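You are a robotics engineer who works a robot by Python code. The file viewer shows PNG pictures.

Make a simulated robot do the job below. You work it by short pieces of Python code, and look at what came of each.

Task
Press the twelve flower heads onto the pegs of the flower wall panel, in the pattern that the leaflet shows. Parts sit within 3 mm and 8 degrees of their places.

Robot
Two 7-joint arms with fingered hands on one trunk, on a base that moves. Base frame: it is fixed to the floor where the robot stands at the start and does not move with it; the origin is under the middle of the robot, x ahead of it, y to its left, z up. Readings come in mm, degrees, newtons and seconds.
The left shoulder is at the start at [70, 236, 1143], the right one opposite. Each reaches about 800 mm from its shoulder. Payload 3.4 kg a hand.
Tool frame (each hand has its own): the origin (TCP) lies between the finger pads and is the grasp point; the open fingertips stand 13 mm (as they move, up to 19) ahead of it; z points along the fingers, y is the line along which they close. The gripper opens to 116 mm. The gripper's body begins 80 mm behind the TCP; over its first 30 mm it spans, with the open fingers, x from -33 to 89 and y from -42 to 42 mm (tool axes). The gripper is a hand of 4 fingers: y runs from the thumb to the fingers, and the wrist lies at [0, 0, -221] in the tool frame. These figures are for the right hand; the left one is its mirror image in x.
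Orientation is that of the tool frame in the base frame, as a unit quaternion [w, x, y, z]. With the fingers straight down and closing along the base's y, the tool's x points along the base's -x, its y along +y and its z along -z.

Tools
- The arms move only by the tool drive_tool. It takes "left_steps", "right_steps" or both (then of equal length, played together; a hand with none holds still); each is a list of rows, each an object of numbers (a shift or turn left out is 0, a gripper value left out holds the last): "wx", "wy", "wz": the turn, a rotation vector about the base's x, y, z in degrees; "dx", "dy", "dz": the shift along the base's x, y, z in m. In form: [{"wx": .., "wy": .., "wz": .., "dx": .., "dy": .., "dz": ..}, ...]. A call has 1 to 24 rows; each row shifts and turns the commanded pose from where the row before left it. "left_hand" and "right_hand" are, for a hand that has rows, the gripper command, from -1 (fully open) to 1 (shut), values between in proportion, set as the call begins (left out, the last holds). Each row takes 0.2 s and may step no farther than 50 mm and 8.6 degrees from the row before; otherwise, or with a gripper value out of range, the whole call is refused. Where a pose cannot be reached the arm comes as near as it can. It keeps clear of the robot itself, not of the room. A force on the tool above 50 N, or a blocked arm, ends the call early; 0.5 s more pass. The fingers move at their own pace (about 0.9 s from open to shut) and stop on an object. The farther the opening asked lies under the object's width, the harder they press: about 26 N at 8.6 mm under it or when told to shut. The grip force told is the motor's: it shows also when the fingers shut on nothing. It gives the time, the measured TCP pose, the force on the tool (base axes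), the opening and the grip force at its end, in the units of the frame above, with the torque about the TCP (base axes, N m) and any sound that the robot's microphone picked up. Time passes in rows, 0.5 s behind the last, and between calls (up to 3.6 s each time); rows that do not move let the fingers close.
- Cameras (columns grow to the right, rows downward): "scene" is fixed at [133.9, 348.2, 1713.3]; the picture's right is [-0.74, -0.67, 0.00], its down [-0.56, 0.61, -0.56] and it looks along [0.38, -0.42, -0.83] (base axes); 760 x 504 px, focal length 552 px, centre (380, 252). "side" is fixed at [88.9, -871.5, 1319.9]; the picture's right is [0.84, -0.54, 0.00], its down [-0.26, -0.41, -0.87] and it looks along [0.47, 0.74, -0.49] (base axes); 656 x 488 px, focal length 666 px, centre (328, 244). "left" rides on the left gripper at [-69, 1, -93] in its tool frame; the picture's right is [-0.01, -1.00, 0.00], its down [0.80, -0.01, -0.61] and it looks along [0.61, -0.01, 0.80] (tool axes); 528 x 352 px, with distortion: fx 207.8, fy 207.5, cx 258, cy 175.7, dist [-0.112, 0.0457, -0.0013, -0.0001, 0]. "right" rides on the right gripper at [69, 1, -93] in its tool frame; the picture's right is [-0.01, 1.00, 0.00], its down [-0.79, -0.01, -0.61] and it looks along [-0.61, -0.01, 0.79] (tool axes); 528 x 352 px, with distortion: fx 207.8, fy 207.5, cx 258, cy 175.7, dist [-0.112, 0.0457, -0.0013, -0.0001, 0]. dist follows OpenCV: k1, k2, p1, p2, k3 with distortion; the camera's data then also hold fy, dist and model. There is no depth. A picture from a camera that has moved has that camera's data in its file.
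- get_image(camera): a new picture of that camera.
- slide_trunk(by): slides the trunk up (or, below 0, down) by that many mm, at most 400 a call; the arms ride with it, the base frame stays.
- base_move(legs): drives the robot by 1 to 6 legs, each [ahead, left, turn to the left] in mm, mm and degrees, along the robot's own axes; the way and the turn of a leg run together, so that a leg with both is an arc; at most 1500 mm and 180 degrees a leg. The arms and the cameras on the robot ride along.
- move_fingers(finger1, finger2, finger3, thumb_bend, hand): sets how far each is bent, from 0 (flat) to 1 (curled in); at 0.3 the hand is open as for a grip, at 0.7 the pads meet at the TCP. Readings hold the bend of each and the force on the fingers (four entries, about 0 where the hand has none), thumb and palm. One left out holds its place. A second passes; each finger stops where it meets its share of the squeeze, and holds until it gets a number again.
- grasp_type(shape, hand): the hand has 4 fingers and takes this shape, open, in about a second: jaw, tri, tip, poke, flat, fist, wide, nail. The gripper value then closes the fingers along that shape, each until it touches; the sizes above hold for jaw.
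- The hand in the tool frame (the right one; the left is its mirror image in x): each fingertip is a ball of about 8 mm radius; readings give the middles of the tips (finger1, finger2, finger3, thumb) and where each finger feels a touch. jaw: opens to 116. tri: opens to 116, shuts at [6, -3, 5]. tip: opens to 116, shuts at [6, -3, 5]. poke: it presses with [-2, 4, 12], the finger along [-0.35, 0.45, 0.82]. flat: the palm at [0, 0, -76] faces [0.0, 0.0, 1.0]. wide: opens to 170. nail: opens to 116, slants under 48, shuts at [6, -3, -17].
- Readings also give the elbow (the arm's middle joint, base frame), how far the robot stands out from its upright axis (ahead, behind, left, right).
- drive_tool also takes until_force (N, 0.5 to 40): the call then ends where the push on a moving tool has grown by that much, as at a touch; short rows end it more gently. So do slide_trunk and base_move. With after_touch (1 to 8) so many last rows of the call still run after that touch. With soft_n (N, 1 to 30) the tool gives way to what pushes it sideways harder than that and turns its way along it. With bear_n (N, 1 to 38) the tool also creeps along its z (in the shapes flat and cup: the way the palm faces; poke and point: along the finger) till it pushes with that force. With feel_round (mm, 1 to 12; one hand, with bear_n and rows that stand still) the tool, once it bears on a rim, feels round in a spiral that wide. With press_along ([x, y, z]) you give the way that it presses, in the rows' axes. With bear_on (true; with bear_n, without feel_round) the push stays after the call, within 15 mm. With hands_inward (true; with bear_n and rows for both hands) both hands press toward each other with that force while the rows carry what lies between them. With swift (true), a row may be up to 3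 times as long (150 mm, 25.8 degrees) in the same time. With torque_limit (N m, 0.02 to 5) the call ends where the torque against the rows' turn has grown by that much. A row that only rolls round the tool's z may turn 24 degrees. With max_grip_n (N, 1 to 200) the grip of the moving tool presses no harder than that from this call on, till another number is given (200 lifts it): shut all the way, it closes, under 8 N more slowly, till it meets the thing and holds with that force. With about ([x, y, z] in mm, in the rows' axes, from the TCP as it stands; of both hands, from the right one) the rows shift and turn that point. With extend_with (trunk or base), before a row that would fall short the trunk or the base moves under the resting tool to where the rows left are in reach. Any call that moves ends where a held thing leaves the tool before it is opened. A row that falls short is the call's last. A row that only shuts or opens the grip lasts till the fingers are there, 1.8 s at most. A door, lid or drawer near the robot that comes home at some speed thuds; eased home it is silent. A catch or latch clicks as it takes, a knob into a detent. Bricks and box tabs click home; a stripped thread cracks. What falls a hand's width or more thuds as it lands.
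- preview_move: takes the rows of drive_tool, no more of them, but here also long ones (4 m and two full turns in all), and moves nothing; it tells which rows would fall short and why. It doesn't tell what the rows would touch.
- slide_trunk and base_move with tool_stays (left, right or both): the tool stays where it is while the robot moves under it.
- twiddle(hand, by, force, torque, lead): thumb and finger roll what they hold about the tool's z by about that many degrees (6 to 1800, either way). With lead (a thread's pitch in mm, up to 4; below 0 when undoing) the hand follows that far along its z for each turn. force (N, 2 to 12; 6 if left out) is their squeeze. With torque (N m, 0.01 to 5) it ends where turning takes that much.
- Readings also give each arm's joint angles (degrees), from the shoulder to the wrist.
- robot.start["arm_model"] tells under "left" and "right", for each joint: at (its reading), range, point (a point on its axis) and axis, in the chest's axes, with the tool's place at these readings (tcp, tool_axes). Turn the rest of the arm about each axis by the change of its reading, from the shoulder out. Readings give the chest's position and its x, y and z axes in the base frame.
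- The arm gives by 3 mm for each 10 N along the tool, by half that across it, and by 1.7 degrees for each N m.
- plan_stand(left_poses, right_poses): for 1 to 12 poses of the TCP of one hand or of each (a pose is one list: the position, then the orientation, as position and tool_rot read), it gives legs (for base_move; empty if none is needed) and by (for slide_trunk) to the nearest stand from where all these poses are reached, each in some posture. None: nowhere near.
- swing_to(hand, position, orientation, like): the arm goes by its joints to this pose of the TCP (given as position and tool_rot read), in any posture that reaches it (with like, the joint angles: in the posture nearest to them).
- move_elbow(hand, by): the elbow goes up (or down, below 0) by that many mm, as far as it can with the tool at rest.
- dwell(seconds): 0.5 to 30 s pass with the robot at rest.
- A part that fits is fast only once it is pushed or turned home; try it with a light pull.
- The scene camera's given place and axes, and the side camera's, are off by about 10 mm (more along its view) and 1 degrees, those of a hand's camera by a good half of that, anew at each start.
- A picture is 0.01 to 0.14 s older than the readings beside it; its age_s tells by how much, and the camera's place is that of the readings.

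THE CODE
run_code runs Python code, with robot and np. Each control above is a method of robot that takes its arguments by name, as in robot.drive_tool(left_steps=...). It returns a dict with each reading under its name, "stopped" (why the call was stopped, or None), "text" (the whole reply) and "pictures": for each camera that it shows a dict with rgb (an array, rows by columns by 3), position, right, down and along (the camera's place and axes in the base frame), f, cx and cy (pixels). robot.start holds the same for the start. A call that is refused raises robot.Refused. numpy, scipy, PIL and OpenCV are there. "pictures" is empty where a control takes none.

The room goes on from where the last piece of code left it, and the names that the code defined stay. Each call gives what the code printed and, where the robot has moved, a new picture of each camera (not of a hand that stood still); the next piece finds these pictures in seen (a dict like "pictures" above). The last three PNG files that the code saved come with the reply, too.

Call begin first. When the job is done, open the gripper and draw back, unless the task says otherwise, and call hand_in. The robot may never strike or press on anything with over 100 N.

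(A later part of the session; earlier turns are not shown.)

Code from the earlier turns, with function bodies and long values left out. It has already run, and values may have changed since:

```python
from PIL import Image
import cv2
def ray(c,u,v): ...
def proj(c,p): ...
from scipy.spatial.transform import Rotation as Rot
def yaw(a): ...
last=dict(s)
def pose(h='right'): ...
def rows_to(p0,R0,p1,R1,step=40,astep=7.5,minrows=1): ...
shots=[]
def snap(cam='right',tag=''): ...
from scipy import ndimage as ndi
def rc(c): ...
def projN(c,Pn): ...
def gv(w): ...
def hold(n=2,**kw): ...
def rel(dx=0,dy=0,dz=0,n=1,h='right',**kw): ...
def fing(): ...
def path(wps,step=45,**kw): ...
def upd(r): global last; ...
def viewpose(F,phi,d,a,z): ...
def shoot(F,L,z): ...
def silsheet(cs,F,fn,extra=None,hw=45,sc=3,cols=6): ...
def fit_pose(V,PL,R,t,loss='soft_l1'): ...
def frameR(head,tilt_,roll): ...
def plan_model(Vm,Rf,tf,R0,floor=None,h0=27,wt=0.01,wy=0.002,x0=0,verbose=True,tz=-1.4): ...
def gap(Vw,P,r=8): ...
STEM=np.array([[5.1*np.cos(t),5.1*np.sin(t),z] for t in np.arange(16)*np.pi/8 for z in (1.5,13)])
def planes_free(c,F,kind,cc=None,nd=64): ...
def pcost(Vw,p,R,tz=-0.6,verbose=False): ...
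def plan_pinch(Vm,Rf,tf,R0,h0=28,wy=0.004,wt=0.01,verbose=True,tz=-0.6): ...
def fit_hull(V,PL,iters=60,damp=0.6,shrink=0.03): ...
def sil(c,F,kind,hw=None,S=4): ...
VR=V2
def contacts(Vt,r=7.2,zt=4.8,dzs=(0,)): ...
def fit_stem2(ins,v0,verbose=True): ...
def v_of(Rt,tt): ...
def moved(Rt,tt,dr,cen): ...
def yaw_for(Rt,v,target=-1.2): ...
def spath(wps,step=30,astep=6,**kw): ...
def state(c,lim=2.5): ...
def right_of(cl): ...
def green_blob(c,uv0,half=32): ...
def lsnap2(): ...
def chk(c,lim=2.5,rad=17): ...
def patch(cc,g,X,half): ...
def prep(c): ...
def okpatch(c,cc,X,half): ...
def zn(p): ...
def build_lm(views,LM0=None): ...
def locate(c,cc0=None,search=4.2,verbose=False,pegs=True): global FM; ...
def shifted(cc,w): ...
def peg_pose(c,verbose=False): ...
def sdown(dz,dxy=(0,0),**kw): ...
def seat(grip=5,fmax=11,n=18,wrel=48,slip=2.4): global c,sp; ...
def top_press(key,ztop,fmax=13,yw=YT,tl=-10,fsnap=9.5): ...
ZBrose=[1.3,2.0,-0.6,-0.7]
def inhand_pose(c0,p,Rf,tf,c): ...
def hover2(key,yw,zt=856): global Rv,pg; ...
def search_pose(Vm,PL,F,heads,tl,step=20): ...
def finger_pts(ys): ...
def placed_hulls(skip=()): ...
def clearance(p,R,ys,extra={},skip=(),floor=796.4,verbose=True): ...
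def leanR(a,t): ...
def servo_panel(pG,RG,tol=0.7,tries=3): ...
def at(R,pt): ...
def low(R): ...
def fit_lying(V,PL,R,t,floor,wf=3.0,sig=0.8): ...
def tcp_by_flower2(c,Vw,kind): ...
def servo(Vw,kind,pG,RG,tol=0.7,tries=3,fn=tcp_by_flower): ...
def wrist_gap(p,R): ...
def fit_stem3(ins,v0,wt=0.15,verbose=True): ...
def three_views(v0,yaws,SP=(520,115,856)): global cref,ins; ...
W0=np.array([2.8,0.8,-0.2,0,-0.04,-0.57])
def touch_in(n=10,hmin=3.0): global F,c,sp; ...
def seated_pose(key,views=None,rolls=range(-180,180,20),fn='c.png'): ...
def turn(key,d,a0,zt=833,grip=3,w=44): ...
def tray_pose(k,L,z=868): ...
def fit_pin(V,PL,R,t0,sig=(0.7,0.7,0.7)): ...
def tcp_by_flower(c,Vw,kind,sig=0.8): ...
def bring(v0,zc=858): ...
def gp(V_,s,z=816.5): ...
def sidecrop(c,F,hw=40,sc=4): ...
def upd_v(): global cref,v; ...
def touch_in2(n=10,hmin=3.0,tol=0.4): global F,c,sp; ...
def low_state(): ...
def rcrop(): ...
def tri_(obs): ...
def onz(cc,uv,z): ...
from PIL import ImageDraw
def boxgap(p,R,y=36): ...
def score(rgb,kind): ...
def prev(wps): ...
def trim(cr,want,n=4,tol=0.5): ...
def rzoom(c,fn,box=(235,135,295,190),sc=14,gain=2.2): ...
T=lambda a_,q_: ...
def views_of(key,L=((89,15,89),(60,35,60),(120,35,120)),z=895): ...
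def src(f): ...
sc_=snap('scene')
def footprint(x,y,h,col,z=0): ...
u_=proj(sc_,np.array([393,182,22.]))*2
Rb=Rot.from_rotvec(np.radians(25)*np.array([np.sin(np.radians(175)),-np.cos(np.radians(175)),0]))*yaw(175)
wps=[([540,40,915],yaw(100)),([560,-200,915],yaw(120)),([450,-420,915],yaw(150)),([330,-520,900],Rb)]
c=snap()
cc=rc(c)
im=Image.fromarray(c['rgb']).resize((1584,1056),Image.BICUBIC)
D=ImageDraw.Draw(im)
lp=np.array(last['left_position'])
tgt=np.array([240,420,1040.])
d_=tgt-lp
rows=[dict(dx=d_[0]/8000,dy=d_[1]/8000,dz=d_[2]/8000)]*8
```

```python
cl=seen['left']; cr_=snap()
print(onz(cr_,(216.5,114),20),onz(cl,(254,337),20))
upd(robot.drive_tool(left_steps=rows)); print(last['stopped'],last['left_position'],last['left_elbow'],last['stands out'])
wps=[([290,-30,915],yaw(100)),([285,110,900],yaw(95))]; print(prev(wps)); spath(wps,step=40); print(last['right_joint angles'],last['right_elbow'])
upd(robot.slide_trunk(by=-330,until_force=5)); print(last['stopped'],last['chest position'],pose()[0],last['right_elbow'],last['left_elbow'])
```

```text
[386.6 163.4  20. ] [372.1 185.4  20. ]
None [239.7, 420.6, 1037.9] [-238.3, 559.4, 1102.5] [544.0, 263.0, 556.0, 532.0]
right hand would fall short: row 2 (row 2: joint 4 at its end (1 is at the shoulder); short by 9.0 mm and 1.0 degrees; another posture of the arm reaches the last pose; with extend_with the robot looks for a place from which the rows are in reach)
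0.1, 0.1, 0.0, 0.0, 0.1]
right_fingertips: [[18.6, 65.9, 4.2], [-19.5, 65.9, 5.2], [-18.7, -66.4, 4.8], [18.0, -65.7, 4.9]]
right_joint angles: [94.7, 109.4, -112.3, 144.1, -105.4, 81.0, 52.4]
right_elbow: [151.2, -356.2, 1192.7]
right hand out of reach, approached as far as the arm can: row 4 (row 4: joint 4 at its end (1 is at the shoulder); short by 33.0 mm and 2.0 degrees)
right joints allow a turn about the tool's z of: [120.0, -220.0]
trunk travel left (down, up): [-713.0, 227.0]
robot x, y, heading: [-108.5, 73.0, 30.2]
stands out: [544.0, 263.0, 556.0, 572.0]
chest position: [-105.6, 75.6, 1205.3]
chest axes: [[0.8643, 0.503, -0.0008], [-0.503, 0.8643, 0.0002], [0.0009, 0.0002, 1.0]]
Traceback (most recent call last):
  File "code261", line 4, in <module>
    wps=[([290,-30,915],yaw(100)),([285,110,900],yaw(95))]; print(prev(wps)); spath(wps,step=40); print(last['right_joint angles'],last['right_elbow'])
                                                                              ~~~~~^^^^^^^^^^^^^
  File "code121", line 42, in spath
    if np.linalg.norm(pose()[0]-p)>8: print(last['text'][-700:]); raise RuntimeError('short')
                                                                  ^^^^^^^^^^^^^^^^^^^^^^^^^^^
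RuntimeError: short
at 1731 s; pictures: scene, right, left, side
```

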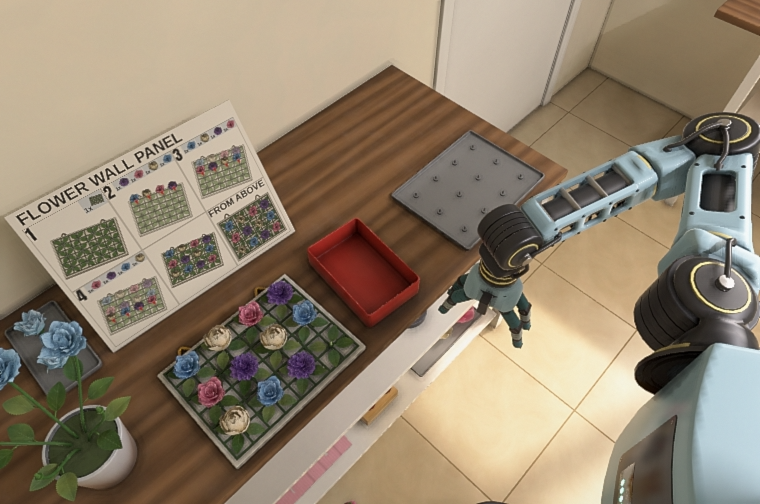

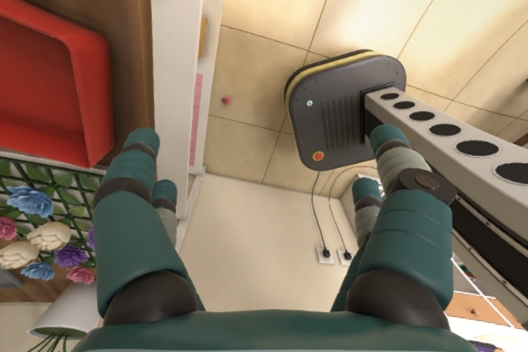

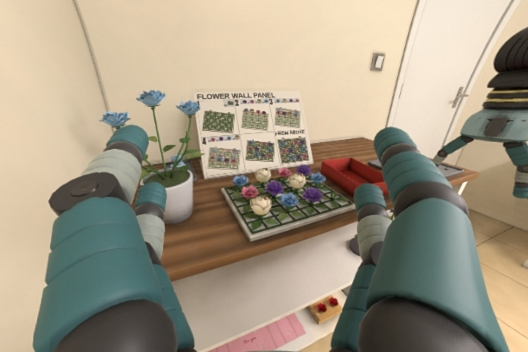

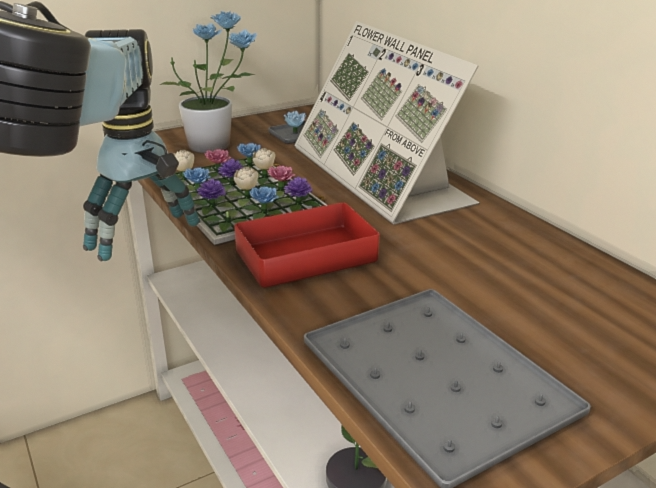

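```python
wps=[([335,-70,880],yaw(115)),([320,40,860],yaw(140)),([300,120,850],yaw(160))]; print(prev(wps)); spath(wps,step=40); print(last['right_joint angles'],last['right_elbow'])
c=snap(); cc=rc(c); im=Image.fromarray(c['rgb']).resize((1584,1056),Image.BICUBIC); D=ImageDraw.Draw(im)
for x in (-500,-400,-300,-200,-100,0):
    Pl=np.array([[x,y,0] for y in range(300,660,50)]+[[x,655,z] for z in range(0,1200,100)],float); uu,vv_=projN(cc,Pl); D.line([(a*3,b*3) for a,b in zip(uu,vv_)],fill=(255,0,0) if x==-300 else (0,200,255),width=1)
Pl=np.array([[-238,559,z] for z in range(0,1200,100)],float); uu,vv_=projN(cc,Pl); D.line([(a*3,b*3) for a,b in zip(uu,vv_)],fill=(255,0,255),width=2)
im.save('a.png')
```

```text
every row is in reach
[89.0, 49.6, -114.7, 120.2, -104.0, 68.6, 33.6] [339.5, -158.5, 1191.1]
at 1734 s; pictures: scene, right, side, a.png
```

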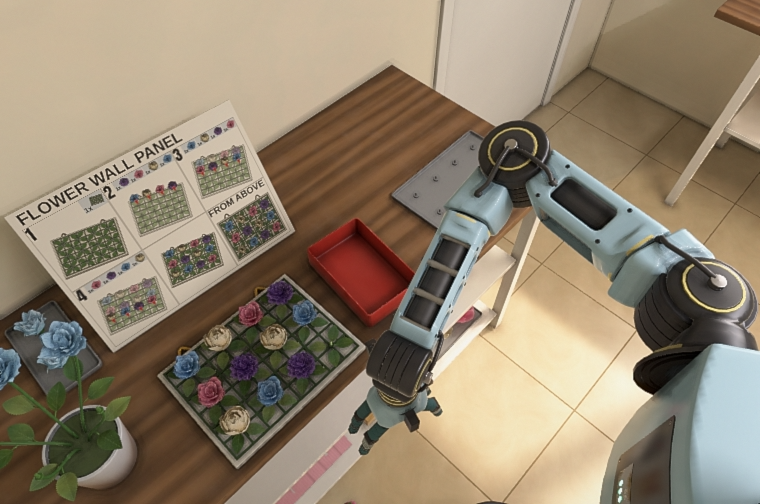

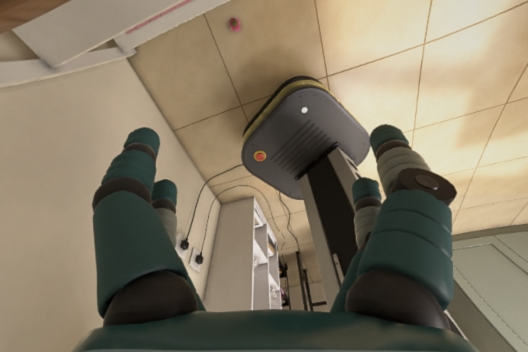

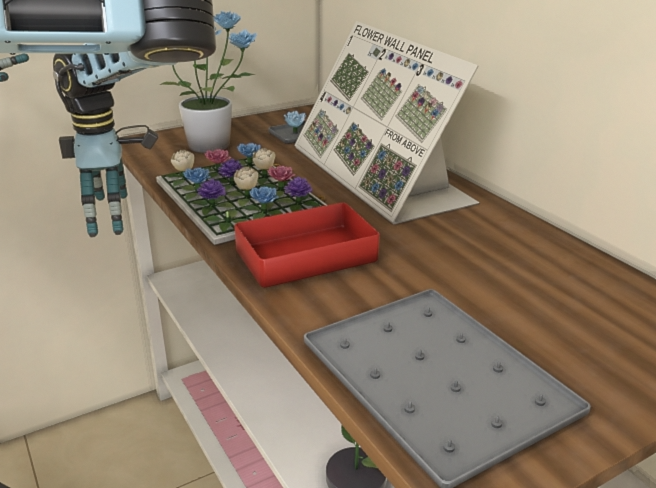

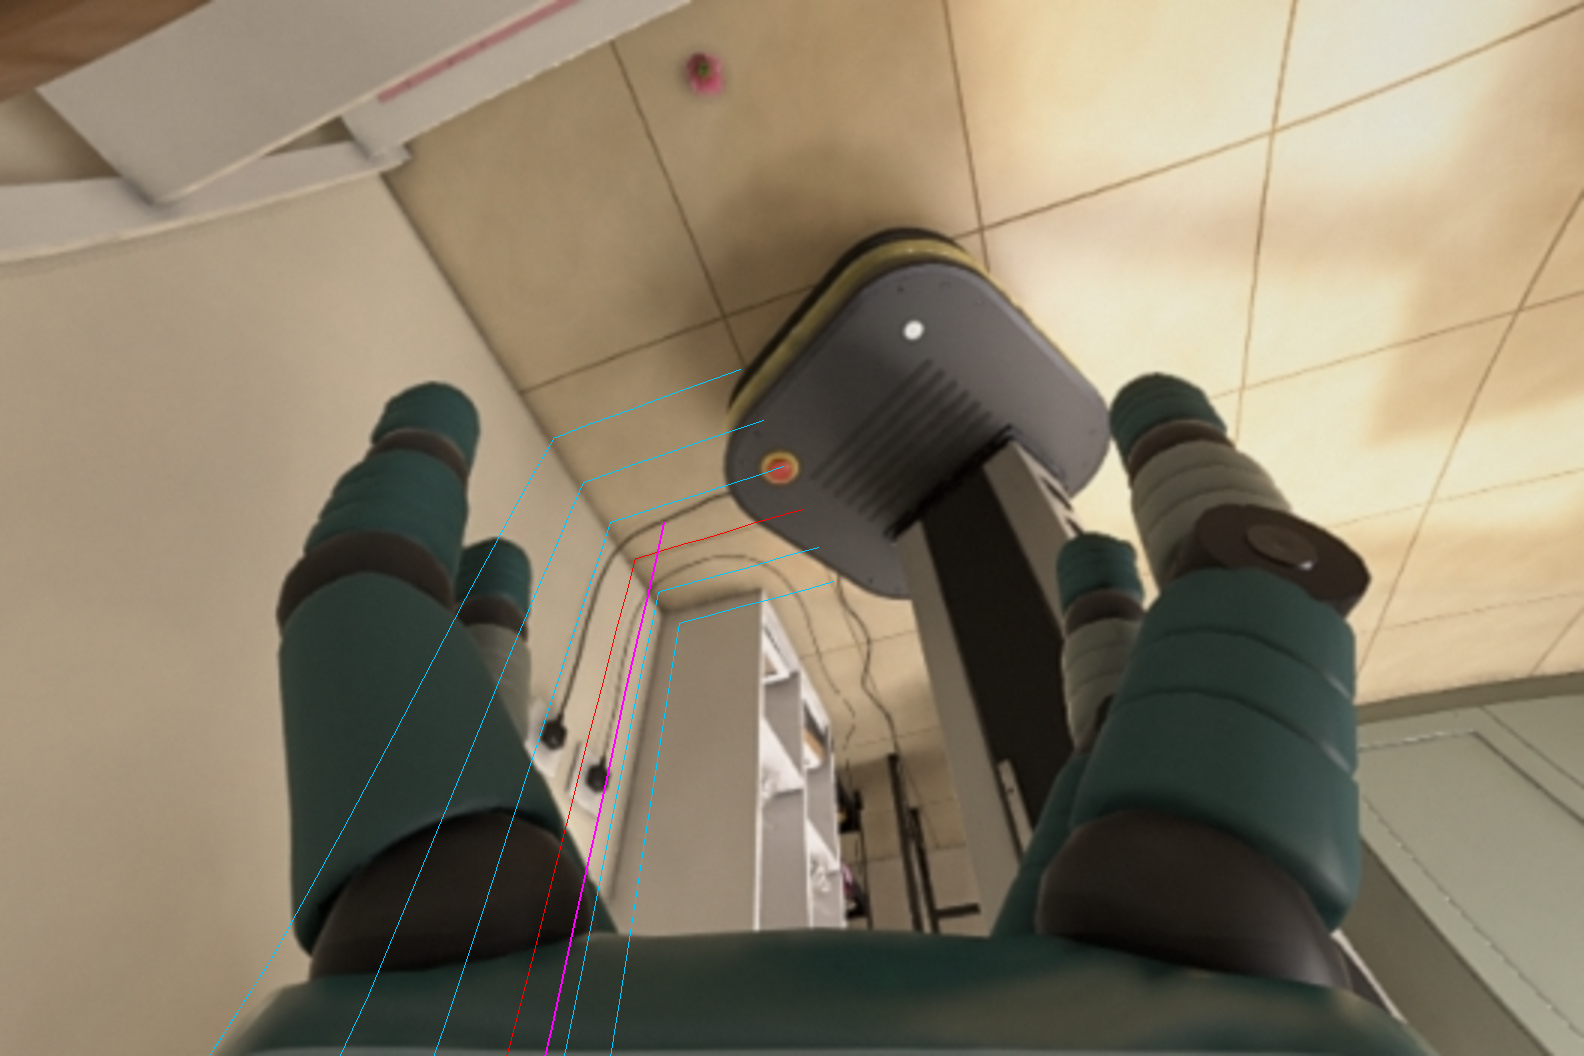

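```python
upd(robot.move_elbow(hand='left',by=-110)); print(last['left_elbow'],last['left_position'],last['left_joint angles'],last['stands out'])
upd(robot.drive_tool(left_steps=[dict(dx=0.005,dy=-0.012,dz=0.004)]*4)); print(last['left_elbow'],last['left_position'],last['stands out'])
upd(robot.move_elbow(hand='right',by=-50)); print(last['right_elbow'],last['right_joint angles'])
assert last['left_elbow'][1]<505 and last['right_elbow'][0]<350
upd(robot.slide_trunk(by=-330)); print(last['stopped'],last['chest position'],pose()[0],last['right_elbow'],last['left_elbow'])
```

```text
[-250.1, 536.4, 1071.1] [239.2, 421.2, 1036.6] [5.7, 63.2, -36.0, 115.9, -160.6, -27.9, -57.0] [544.0, 263.0, 549.0, 497.0]
[-229.2, 539.3, 1061.5] [259.4, 372.5, 1054.5] [537.0, 263.0, 538.0, 498.0]
[325.0, -178.6, 1143.5] [71.2, 52.6, -95.3, 120.1, -110.3, 78.7, 30.3]
Traceback (most recent call last):
  File "code263", line 4, in <module>
    assert last['left_elbow'][1]<505 and last['right_elbow'][0]<350
           ^^^^^^^^^^^^^^^^^^^^^^^^^^^^^^^^^^^^^^^^^^^^^^^^^^^^^^^^
AssertionError
at 1738 s; pictures: scene, left, side
```

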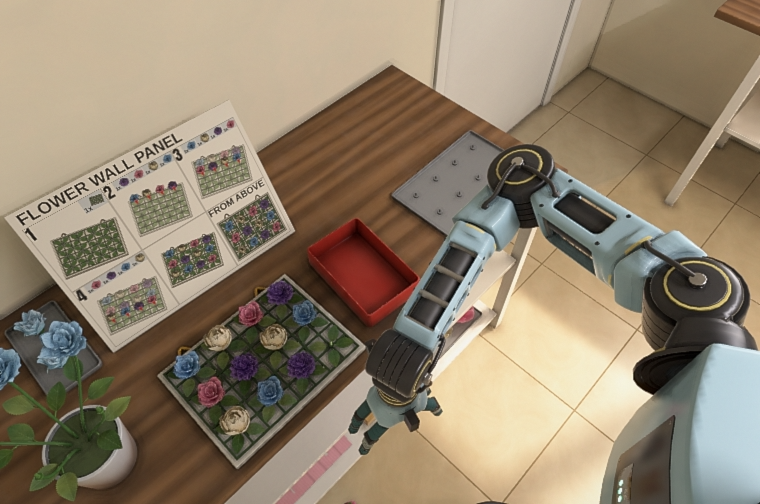

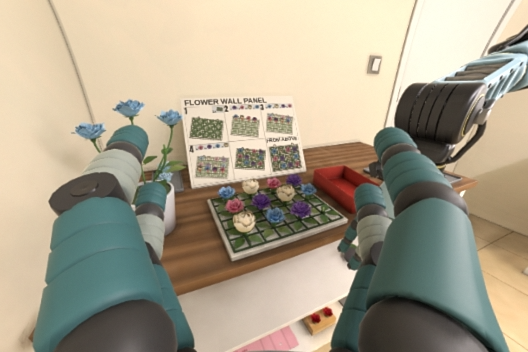

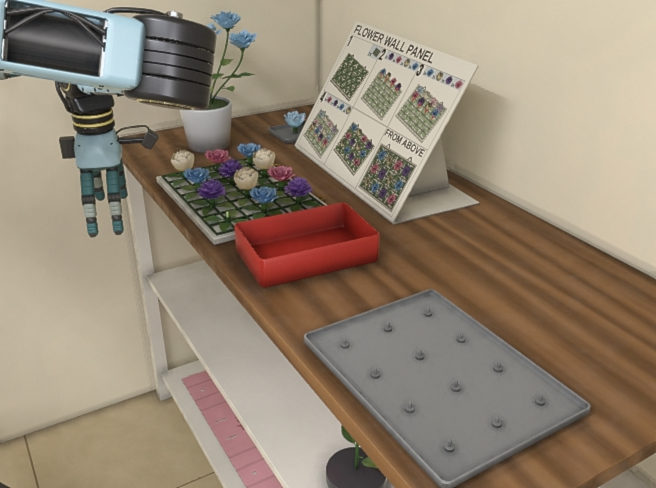

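```python
def lpose():
    q=last['left_tool_rot']; return np.array(last['left_position']),Rot.from_quat([q[1],q[2],q[3],q[0]])
def lmove(p1,R1,step=30,astep=6):
    p,R=lpose(); rows=rows_to(p,R,np.array(p1,float),R1,step,astep)
    for i in range(0,len(rows),24):
        upd(robot.drive_tool(left_steps=rows[i:i+24]))
        if last['stopped']: print(last['text'][-300:]); raise RuntimeError('stopped')
    print('left',last['left_position'],last['left_elbow'],last['left_joint angles'])
p,R=lpose(); zl=R.apply([0,0,1.]); axl=np.cross(zl,[0,0,1]); axl/=np.linalg.norm(axl)
R1=Rot.from_rotvec(axl*np.radians(25))*R; wr=p-221*zl
lmove(wr+[0,-30,-40]+221*R1.apply([0,0,1.]),R1)
upd(robot.move_elbow(hand='left',by=-80)); print(last['left_elbow'],last['left_position'],last['left_joint angles'],last['stands out'])
if last['left_elbow'][1]<505:
    upd(robot.slide_trunk(by=-330)); print(last['stopped'],last['chest position'],pose()[0],last['right_elbow'],last['left_elbow'])
```

```text
left [223.1, 360.1, 1102.0] [-226.2, 513.7, 1028.5] [8.3, 52.3, -45.4, 118.0, -145.1, -44.1, -82.4]
[-239.0, 483.2, 1005.7] [222.7, 359.1, 1103.4] [-0.6, 45.2, -34.0, 118.1, -159.3, -39.9, -71.2] [504.0, 263.0, 496.0, 499.0]
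None [-105.5, 76.6, 876.5] [301.7 118.  520.2] [325.2, -178.5, 810.3] [-241.0, 480.1, 671.8]
at 1745 s; pictures: scene, right, left, side
```

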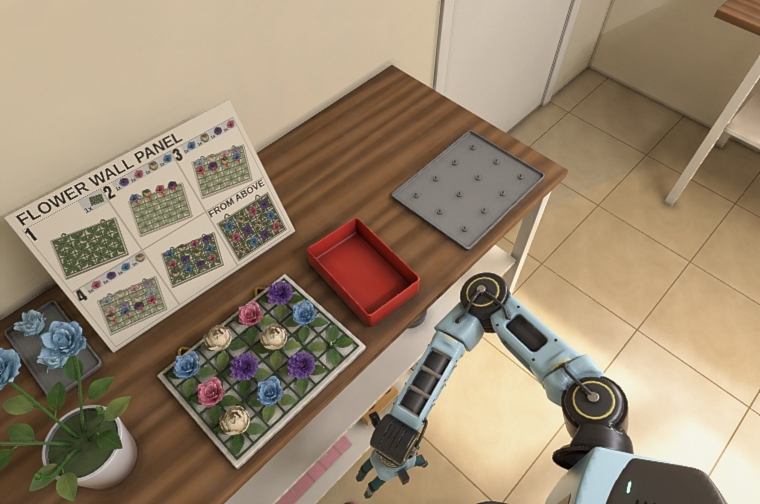

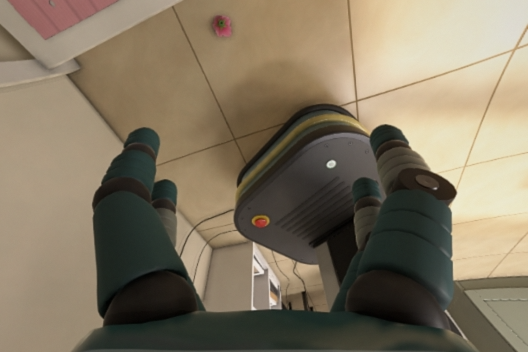

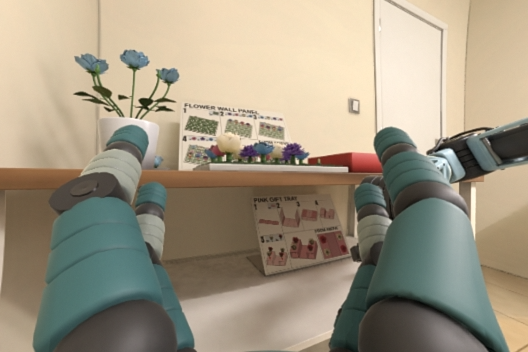

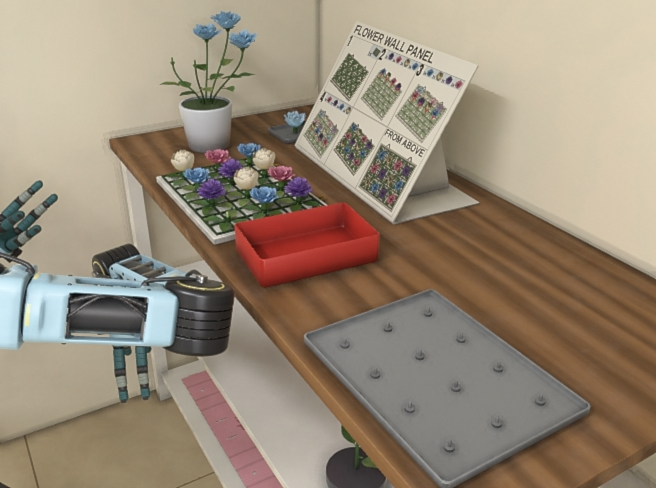

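```python
upd(robot.slide_trunk(by=-310)); print(last['stopped'],last['chest position'],pose()[0],last['right_elbow'],last['left_elbow'],last['left_position'])
c=snap(); cc=rc(c); s_=score(cv2.GaussianBlur(c['rgb'],(0,0),1),'pink')>0; s_[:,:170]=0; lab,n=ndi.label(s_); l=1+np.argmax(ndi.sum(s_,lab,range(1,n+1))); yy,xx=ndi.center_of_mass(lab==l); FP=onz(cc,(xx,yy),15); print(xx,yy,FP)
hold(2,right_hand=gv(70),max_grip_n=5)
p,R=viewpose(FP,100,50,100,130); print(p,prev([(p,R)])); spath([(p,R)],step=30); print(last['right_joint angles'],last['right_elbow'])
```

```text
None [-106.3, 75.5, 565.5] [299.7 118.4 210.7] [327.5, -176.9, 501.8] [-236.0, 479.3, 359.5] [222.5, 359.3, 463.3]
187.75650364203955 31.228928199791884 [389.4 179.2  15. ]
[np.float64(386.05786543130563), np.float64(197.91588465003008), 130] every row is in reach
[61.6, 31.0, -88.3, 80.1, -112.3, 73.1, 72.4] [319.0, -85.4, 451.8]
at 1753 s; pictures: scene, right, left, side
```

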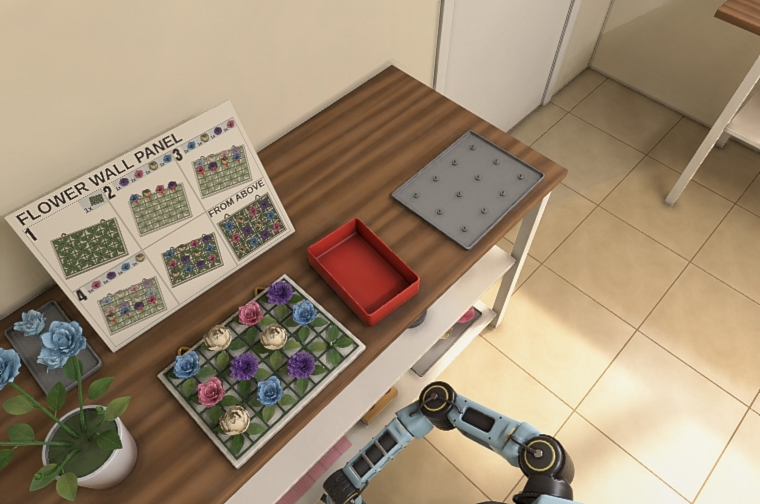

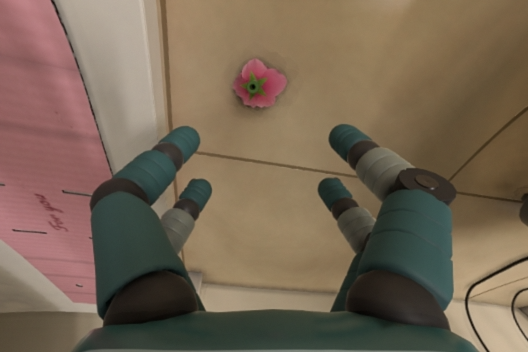

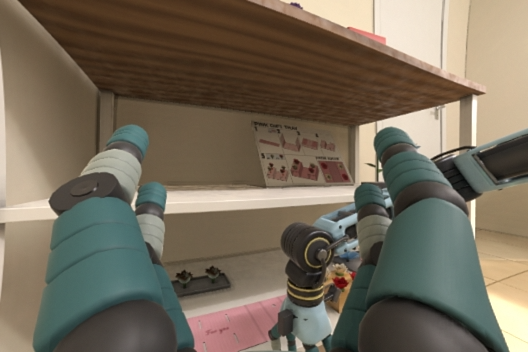

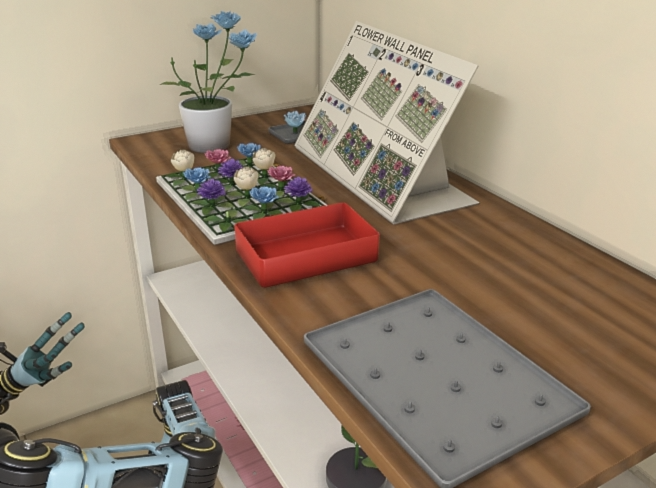

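```python
c1=snap(); c2=[s_ for s_ in shots if s_.get('cam')=='right' and abs(s_['tp'][2]-210)<5][-1]
W=Image.new('RGB',(1584,1056))
for i,c in enumerate((c1,c2)):
    cc=rc(c); im=Image.fromarray(c['rgb']).resize((1584,1056),Image.BICUBIC); D=ImageDraw.Draw(im)
    for x,z,col in ((470,100,(255,0,0)),(470,130,(0,200,0)),(450,130,(0,0,255)),(470,0,(255,255,0))):
        Pl=np.array([[x,y,z] for y in range(130,560,20)],float); uu,vv_=projN(cc,Pl); D.line([(a*3,b*3) for a,b in zip(uu,vv_)],fill=col,width=1)
    W.paste(im.crop((0,0,792,1056)),(792*i,0))
W.save('a.png')
```

```text
at 1753 s; pictures: a.png
```

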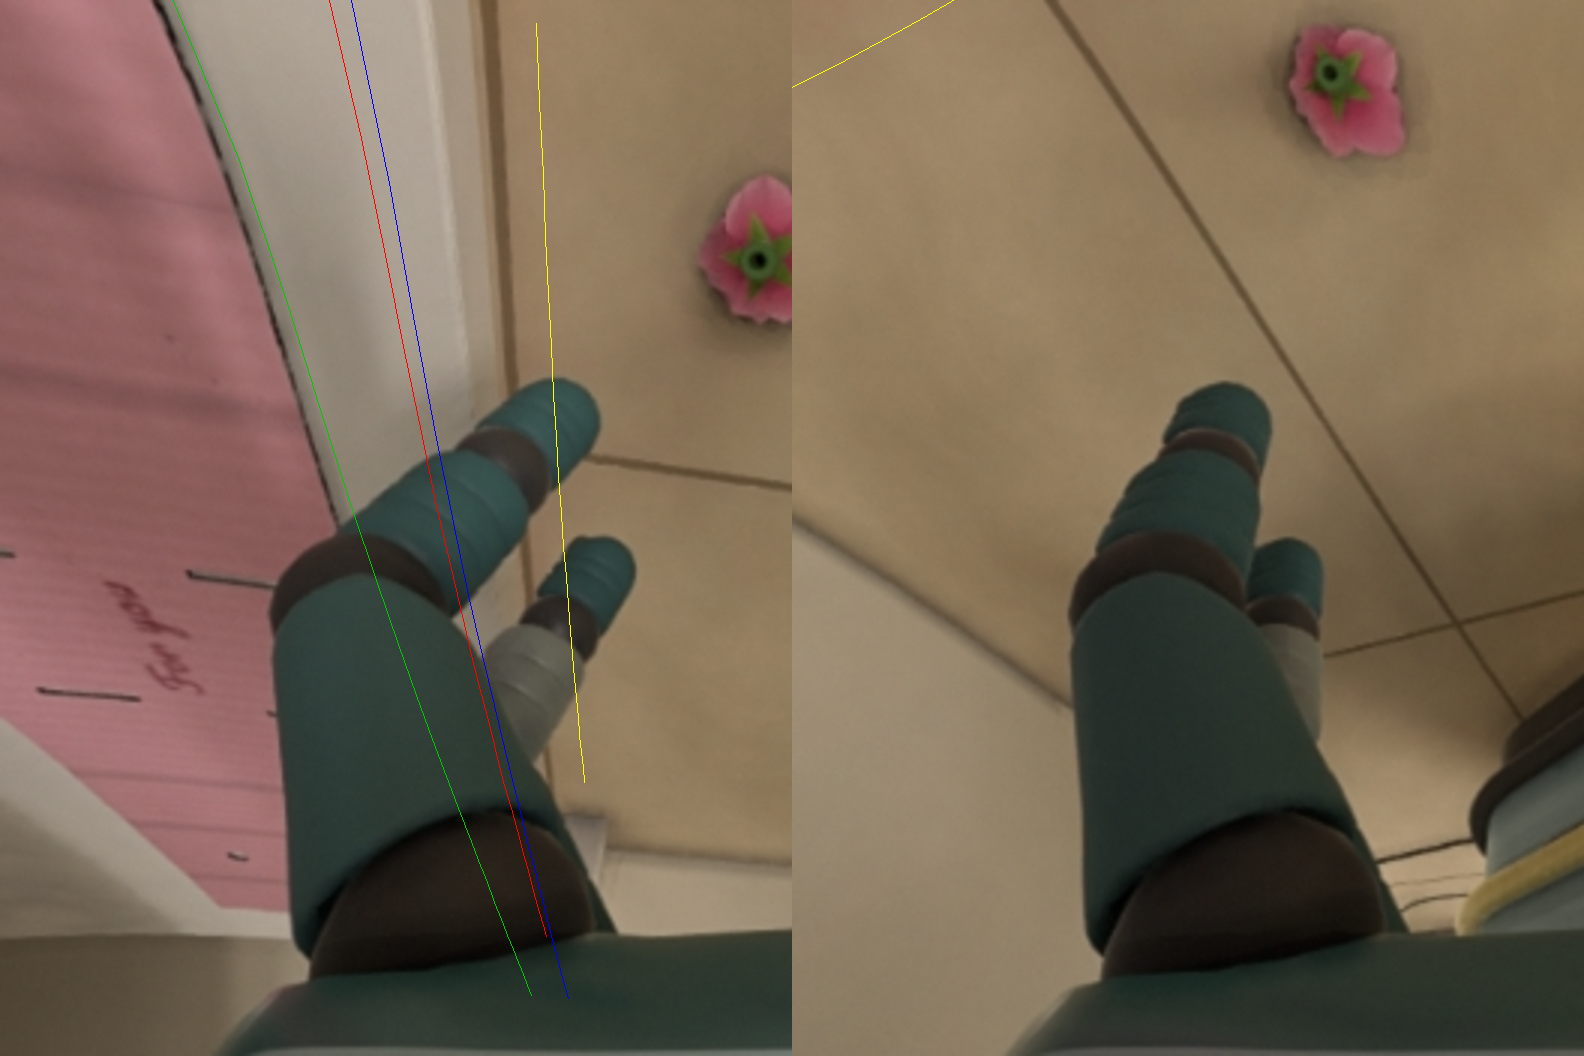

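```python
c3=[s_ for s_ in shots if s_.get('cam')=='right' and abs(s_['tp'][2]-850)<8 and s_['tp'][0]<320][-1]
def edge_plane(cc,a,b):
    o,d1=ray(cc,*a); _,d2=ray(cc,*b); n=np.cross(d1,d2); n/=np.linalg.norm(n); return n,n@o
n1,d1=edge_plane(rc(c1),(430/3,5/3),(468/3,380/3)); n3,d3=edge_plane(rc(c3),(690/3,0),(410/3,145/3))
sc_=snap('scene'); n4,d4=edge_plane(sc_,(330,487),(480,325))
for y in (180,300):
    print(np.linalg.solve(np.array([n1,n3,[0,1,0]]),[d1,d3,y]), np.linalg.solve(np.array([n1,n4,[0,1,0]]),[d1,d4,y]))
print([onz(rc(c1),(449/3,190/3),z).round(0).tolist() for z in (60,80,100,120)])
```

```text
[453.7 180.  105.7] [438.9 180.  138.5]
[453.4 300.  115.8] [438.9 300.  147.7]
[[474.0, 165.0, 60.0], [465.0, 161.0, 80.0], [456.0, 157.0, 100.0], [446.0, 152.0, 120.0]]
at 1753 s; pictures: none, as the robot has not moved
```

```python
kind='pink'; ZB=ZBrose
p,R=pose(); spath([([350,190,150],R)],step=20)
wps=[([340,190,140],yaw(60)),([345,190,120],yaw(28))]; print(prev(wps)); spath(wps,step=25); print(last['right_joint angles'],last['right_elbow'])
FP=np.array([389,179,18.])
tv=[c1]+shoot(FP,[(5,85,28),(45,125,35),(-30,110,25)],95); print(last['right_joint angles'],last['right_elbow'])
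PLt=[planes_free(c,FP,'pink') for c in tv]
def hole(c):
    cc=rc(c); u,v_=proj(cc,FP+[0,-3,18]); x0,y0=int(u)-22,int(v_)-22; g=cv2.GaussianBlur(c['rgb'][y0:y0+45,x0:x0+45].astype('f').sum(2),(0,0),1.0)
    gr=c['rgb'][y0:y0+45,x0:x0+45].astype(float); m=ndi.binary_dilation(gr[...,1]>gr[...,0]*1.05,iterations=2); g=np.where(m,g,1e3)
    j,i=np.unravel_index(g.argmin(),g.shape); w=np.clip(g.min()+25-g,0,None); yy,xx=np.mgrid[:45,:45]; w*=((yy-j)**2+(xx-i)**2<16); return np.array([x0+(w*xx).sum()/w.sum(),y0+(w*yy).sum()/w.sum()])
H=tri_([(rc(c),hole(c)) for c in tv]); print('hole',H,[(proj(rc(c),H)-hole(c)).round(1).tolist() for c in tv])
cands=[]
for roll in range(0,360,20):
    R=frameR(90,165,roll); cands.append(fit_pose(VR,PLt,R,H))
cands.sort(key=lambda x:x[2]); print([(round(c_[2],2),c_[0].as_euler('ZYZ',degrees=True).round(0).tolist(),c_[1].round(1).tolist()) for c_ in cands[:8]])
Rf,tf=cands[0][:2]; print((Rf.apply(VR)+tf)[:,2].min())
silsheet(tv,FP,'a.png',[(Rf.apply(VR)+tf,(255,0,0)),(Rf.apply(STEM)+tf,(255,255,255))],hw=45,sc=4,cols=4)
```

```text
every row is in reach
[53.5, 32.9, -82.2, 88.9, -120.4, 77.3, 149.3] [307.8, -102.8, 423.0]
[54.8, 15.3, -82.1, 65.0, -120.8, 73.9, 147.2] [287.0, -18.9, 414.7]
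hole [397.5 177.6  33.7] [[-0.1, -0.8], [0.5, -0.3], [0.3, 0.3], [-0.2, 0.2]]
[(1.11, [138.0, 166.0, 168.0], [397.2, 177.7, 33.5]), (1.11, [138.0, 166.0, 168.0], [397.2, 177.7, 33.5]), (1.11, [138.0, 166.0, 168.0], [397.2, 177.7, 33.5]), (1.11, [138.0, 166.0, 168.0], [397.2, 177.7, 33.5]), (1.11, [138.0, 166.0, 168.0], [397.2, 177.7, 33.5]), (1.49, [-156.0, 164.0, 45.0], [397.4, 184.0, 34.6]), (1.49, [-156.0, 164.0, 45.0], [397.4, 184.0, 34.6]), (1.49, [-156.0, 164.0, 45.0], [397.4, 184.0, 34.6])]
-3.3281155348431923
at 1762 s; pictures: scene, right, side, a.png
```

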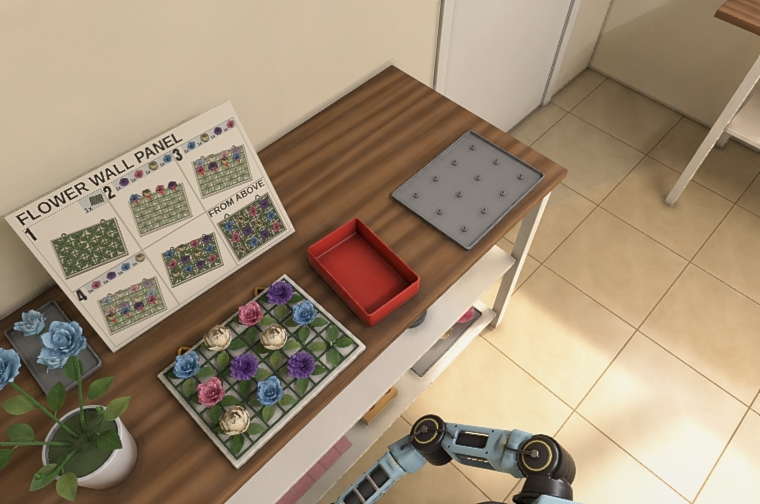

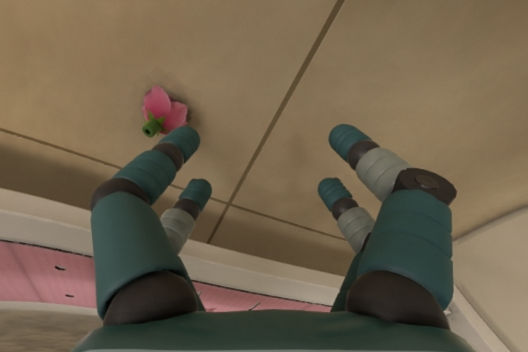

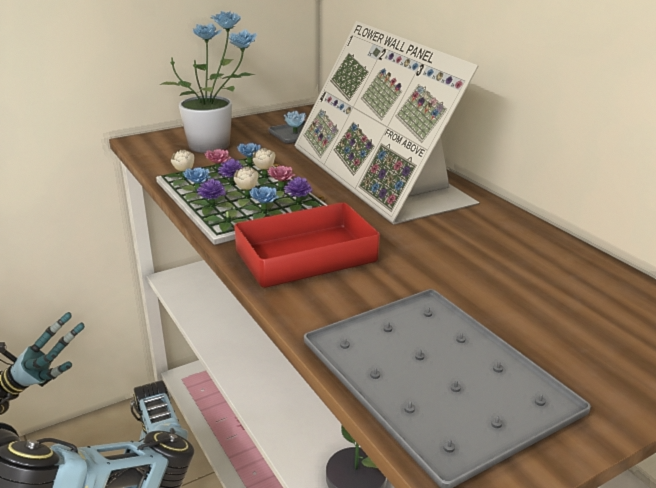

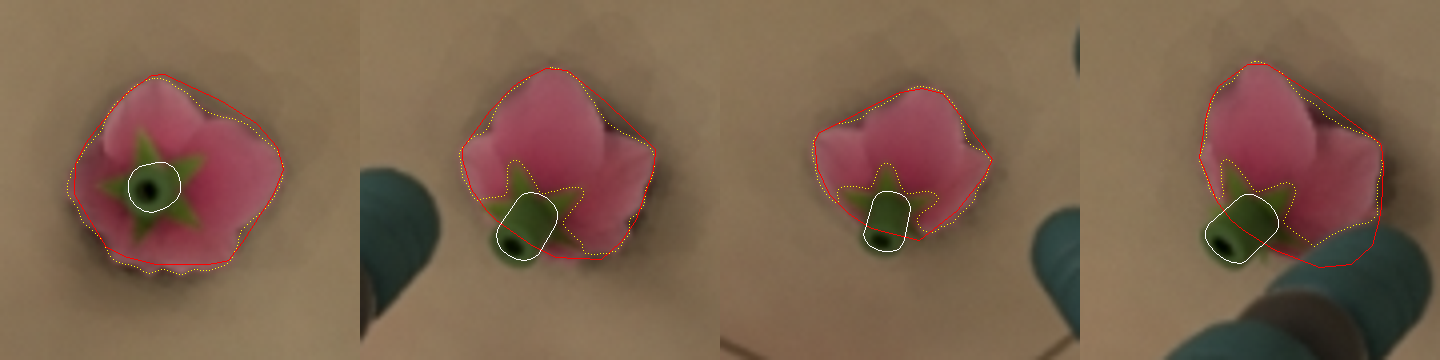

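```python
a_f=Rf.apply([0,0,1.]); Vw=Rf.apply(VR)+tf
def stem_pinch(yw,beta,h=5.5):
    y=yaw(yw).apply([0,1,0]); y-=a_f*(y@a_f); y/=np.linalg.norm(y); x0=np.cross(y,a_f); b=np.radians(beta)
    z=np.cos(b)*a_f-np.sin(b)*x0; R=Rot.from_matrix(np.array([np.cross(y,z),y,z]).T); return tf+h*a_f-R.apply([-19,0,4.8]),R
for yw,beta in ((22,15),(22,20),(22,25)):
    pG,RG=stem_pinch(yw,beta); out=[]
    for ys in ([8,12.5,12.5,8],[22]*4):
        P_,r_=finger_pts(ys); Pw=RG.apply(P_)+pG; g=gap(Vw,Pw,0)-r_
        out.append((g[:16].min().round(1),g[16:32].min().round(1),g[32:48].min().round(1),g[48:].min().round(1),'floor',(Pw[:,2]-r_).min().round(0),'xmax',(Pw[:,0]+r_).max().round(0)))
    print(yw,beta,RG.inv().apply(a_f).round(2),RG.apply([0,0,1.]).round(2),out,prev([(pG+[-10,0,45],RG),(pG,RG)])[:150])
pG,RG=stem_pinch(22,20); ax=RG.apply([0,0,1.])
path([(pG+[-12,0,55],RG)],step=25,right_hand=gv(44),max_grip_n=5); print(last['right_joint angles'])
path([(pG-a_f*24,RG)],step=15); hold(1); fing()
c=snap(); p,s,e=tcp_by_flower(c,Vw,'pink'); print(p-pose()[0],s,e)
silsheet([c],Vw.mean(0),'a.png',[(Vw,(255,0,0)),(Rf.apply(STEM)+tf,(255,255,255))],hw=60,sc=7,cols=1)
```

```text
22 15 [ 0.3 -0.   1. ] [ 0.1  0.2 -1. ] [(np.float64(6.8), np.float64(7.8), np.float64(2.1), np.float64(6.9), 'floor', np.float64(13.0), 'xmax', np.float64(421.0)), (np.float64(12.7), np.float64(12.9), np.float64(7.0), np.float64(12.1), 'floor', np.float64(10.0), 'xmax', np.float64(422.0))] every row is in reach
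22 20 [ 0.3 -0.   0.9] [ 0.1  0.3 -0.9] [(np.float64(3.9), np.float64(7.8), np.float64(2.1), np.float64(4.2), 'floor', np.float64(9.0), 'xmax', np.float64(417.0)), (np.float64(10.7), np.float64(12.9), np.float64(7.0), np.float64(10.3), 'floor', np.float64(6.0), 'xmax', np.float64(418.0))] every row is in reach
22 25 [0.4 0.  0.9] [ 0.2  0.3 -0.9] [(np.float64(1.2), np.float64(7.8), np.float64(2.1), np.float64(1.6), 'floor', np.float64(6.0), 'xmax', np.float64(413.0)), (np.float64(8.9), np.float64(12.9), np.float64(7.0), np.float64(8.8), 'floor', np.float64(3.0), 'xmax', np.float64(413.0))] every row is in reach
[45.0, 44.9, -82.6, 96.0, -134.4, 53.5, 160.8]
w 43.7 g 0.1 ff [0.0, 0.0, 0.0, 0.0, 0.1, 0.0] tips [[19.4, 30.8, 4.2], [-18.9, 29.9, 5.2], [-19.2, -29.9, 4.0], [18.3, -29.7, 5.2]] F [-0.1, 0.4, 0.3] T [0.04, -0.01, -0.05]
[-0.2 -0.6  0.1] [ 0.2 -0.7 -0.1  0. ] 1.1141315260547557
at 1765 s; pictures: scene, right, side, a.png
```

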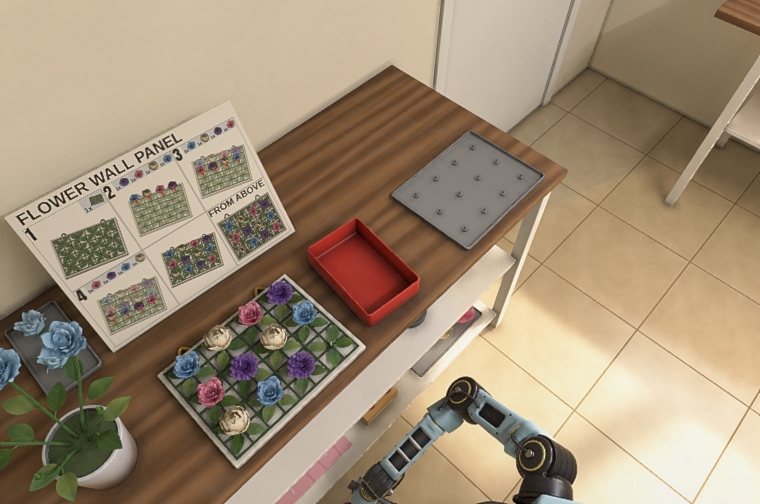

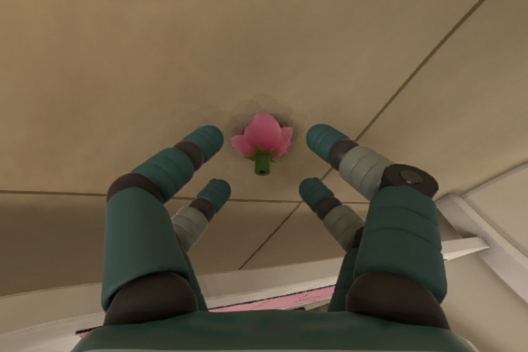

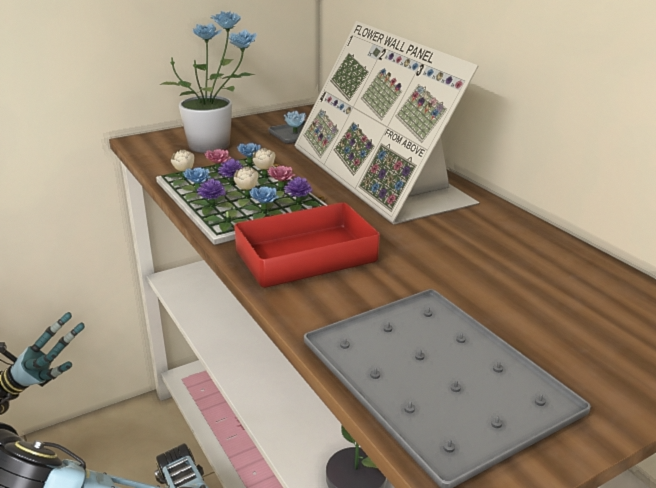

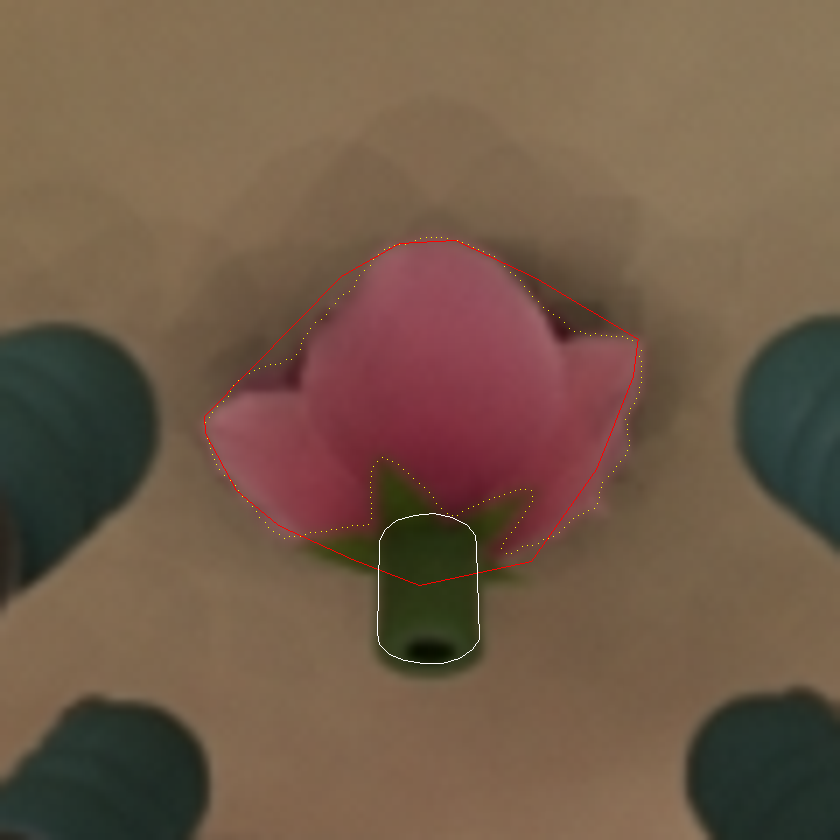

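```python
hold(2,right_hand=gv(28),max_grip_n=5); hold(1,max_grip_n=2.5)
pG,RG=stem_pinch(22,20,h=5.0); pG=pG-(p-pose()[0])*0.5
rel(*(pG-pose()[0]),n=4,until_force=2.5); print(last['stopped'],pose()[0]-pG)
hold(1); c0=snap(); pcur=pose()[0]
silsheet([c0],tf+a_f*12,'a.png',[(Vw,(255,0,0)),(Rf.apply(STEM)+tf,(255,255,255))],hw=60,sc=7,cols=1); fing()
```

```text
None [ 2.1 -1.   2.3]
w 28.8 g 0.0 ff [0.0, 0.1, 0.0, 0.1, 0.0, 0.0] tips [[18.7, 22.1, 5.5], [-18.6, 22.1, 3.7], [-19.0, -22.0, 4.9], [18.2, -22.1, 3.6]] F [-0.3, 1.4, 0.4] T [-0.03, 0.0, -0.02]
at 1768 s; pictures: scene, right, side, a.png
```

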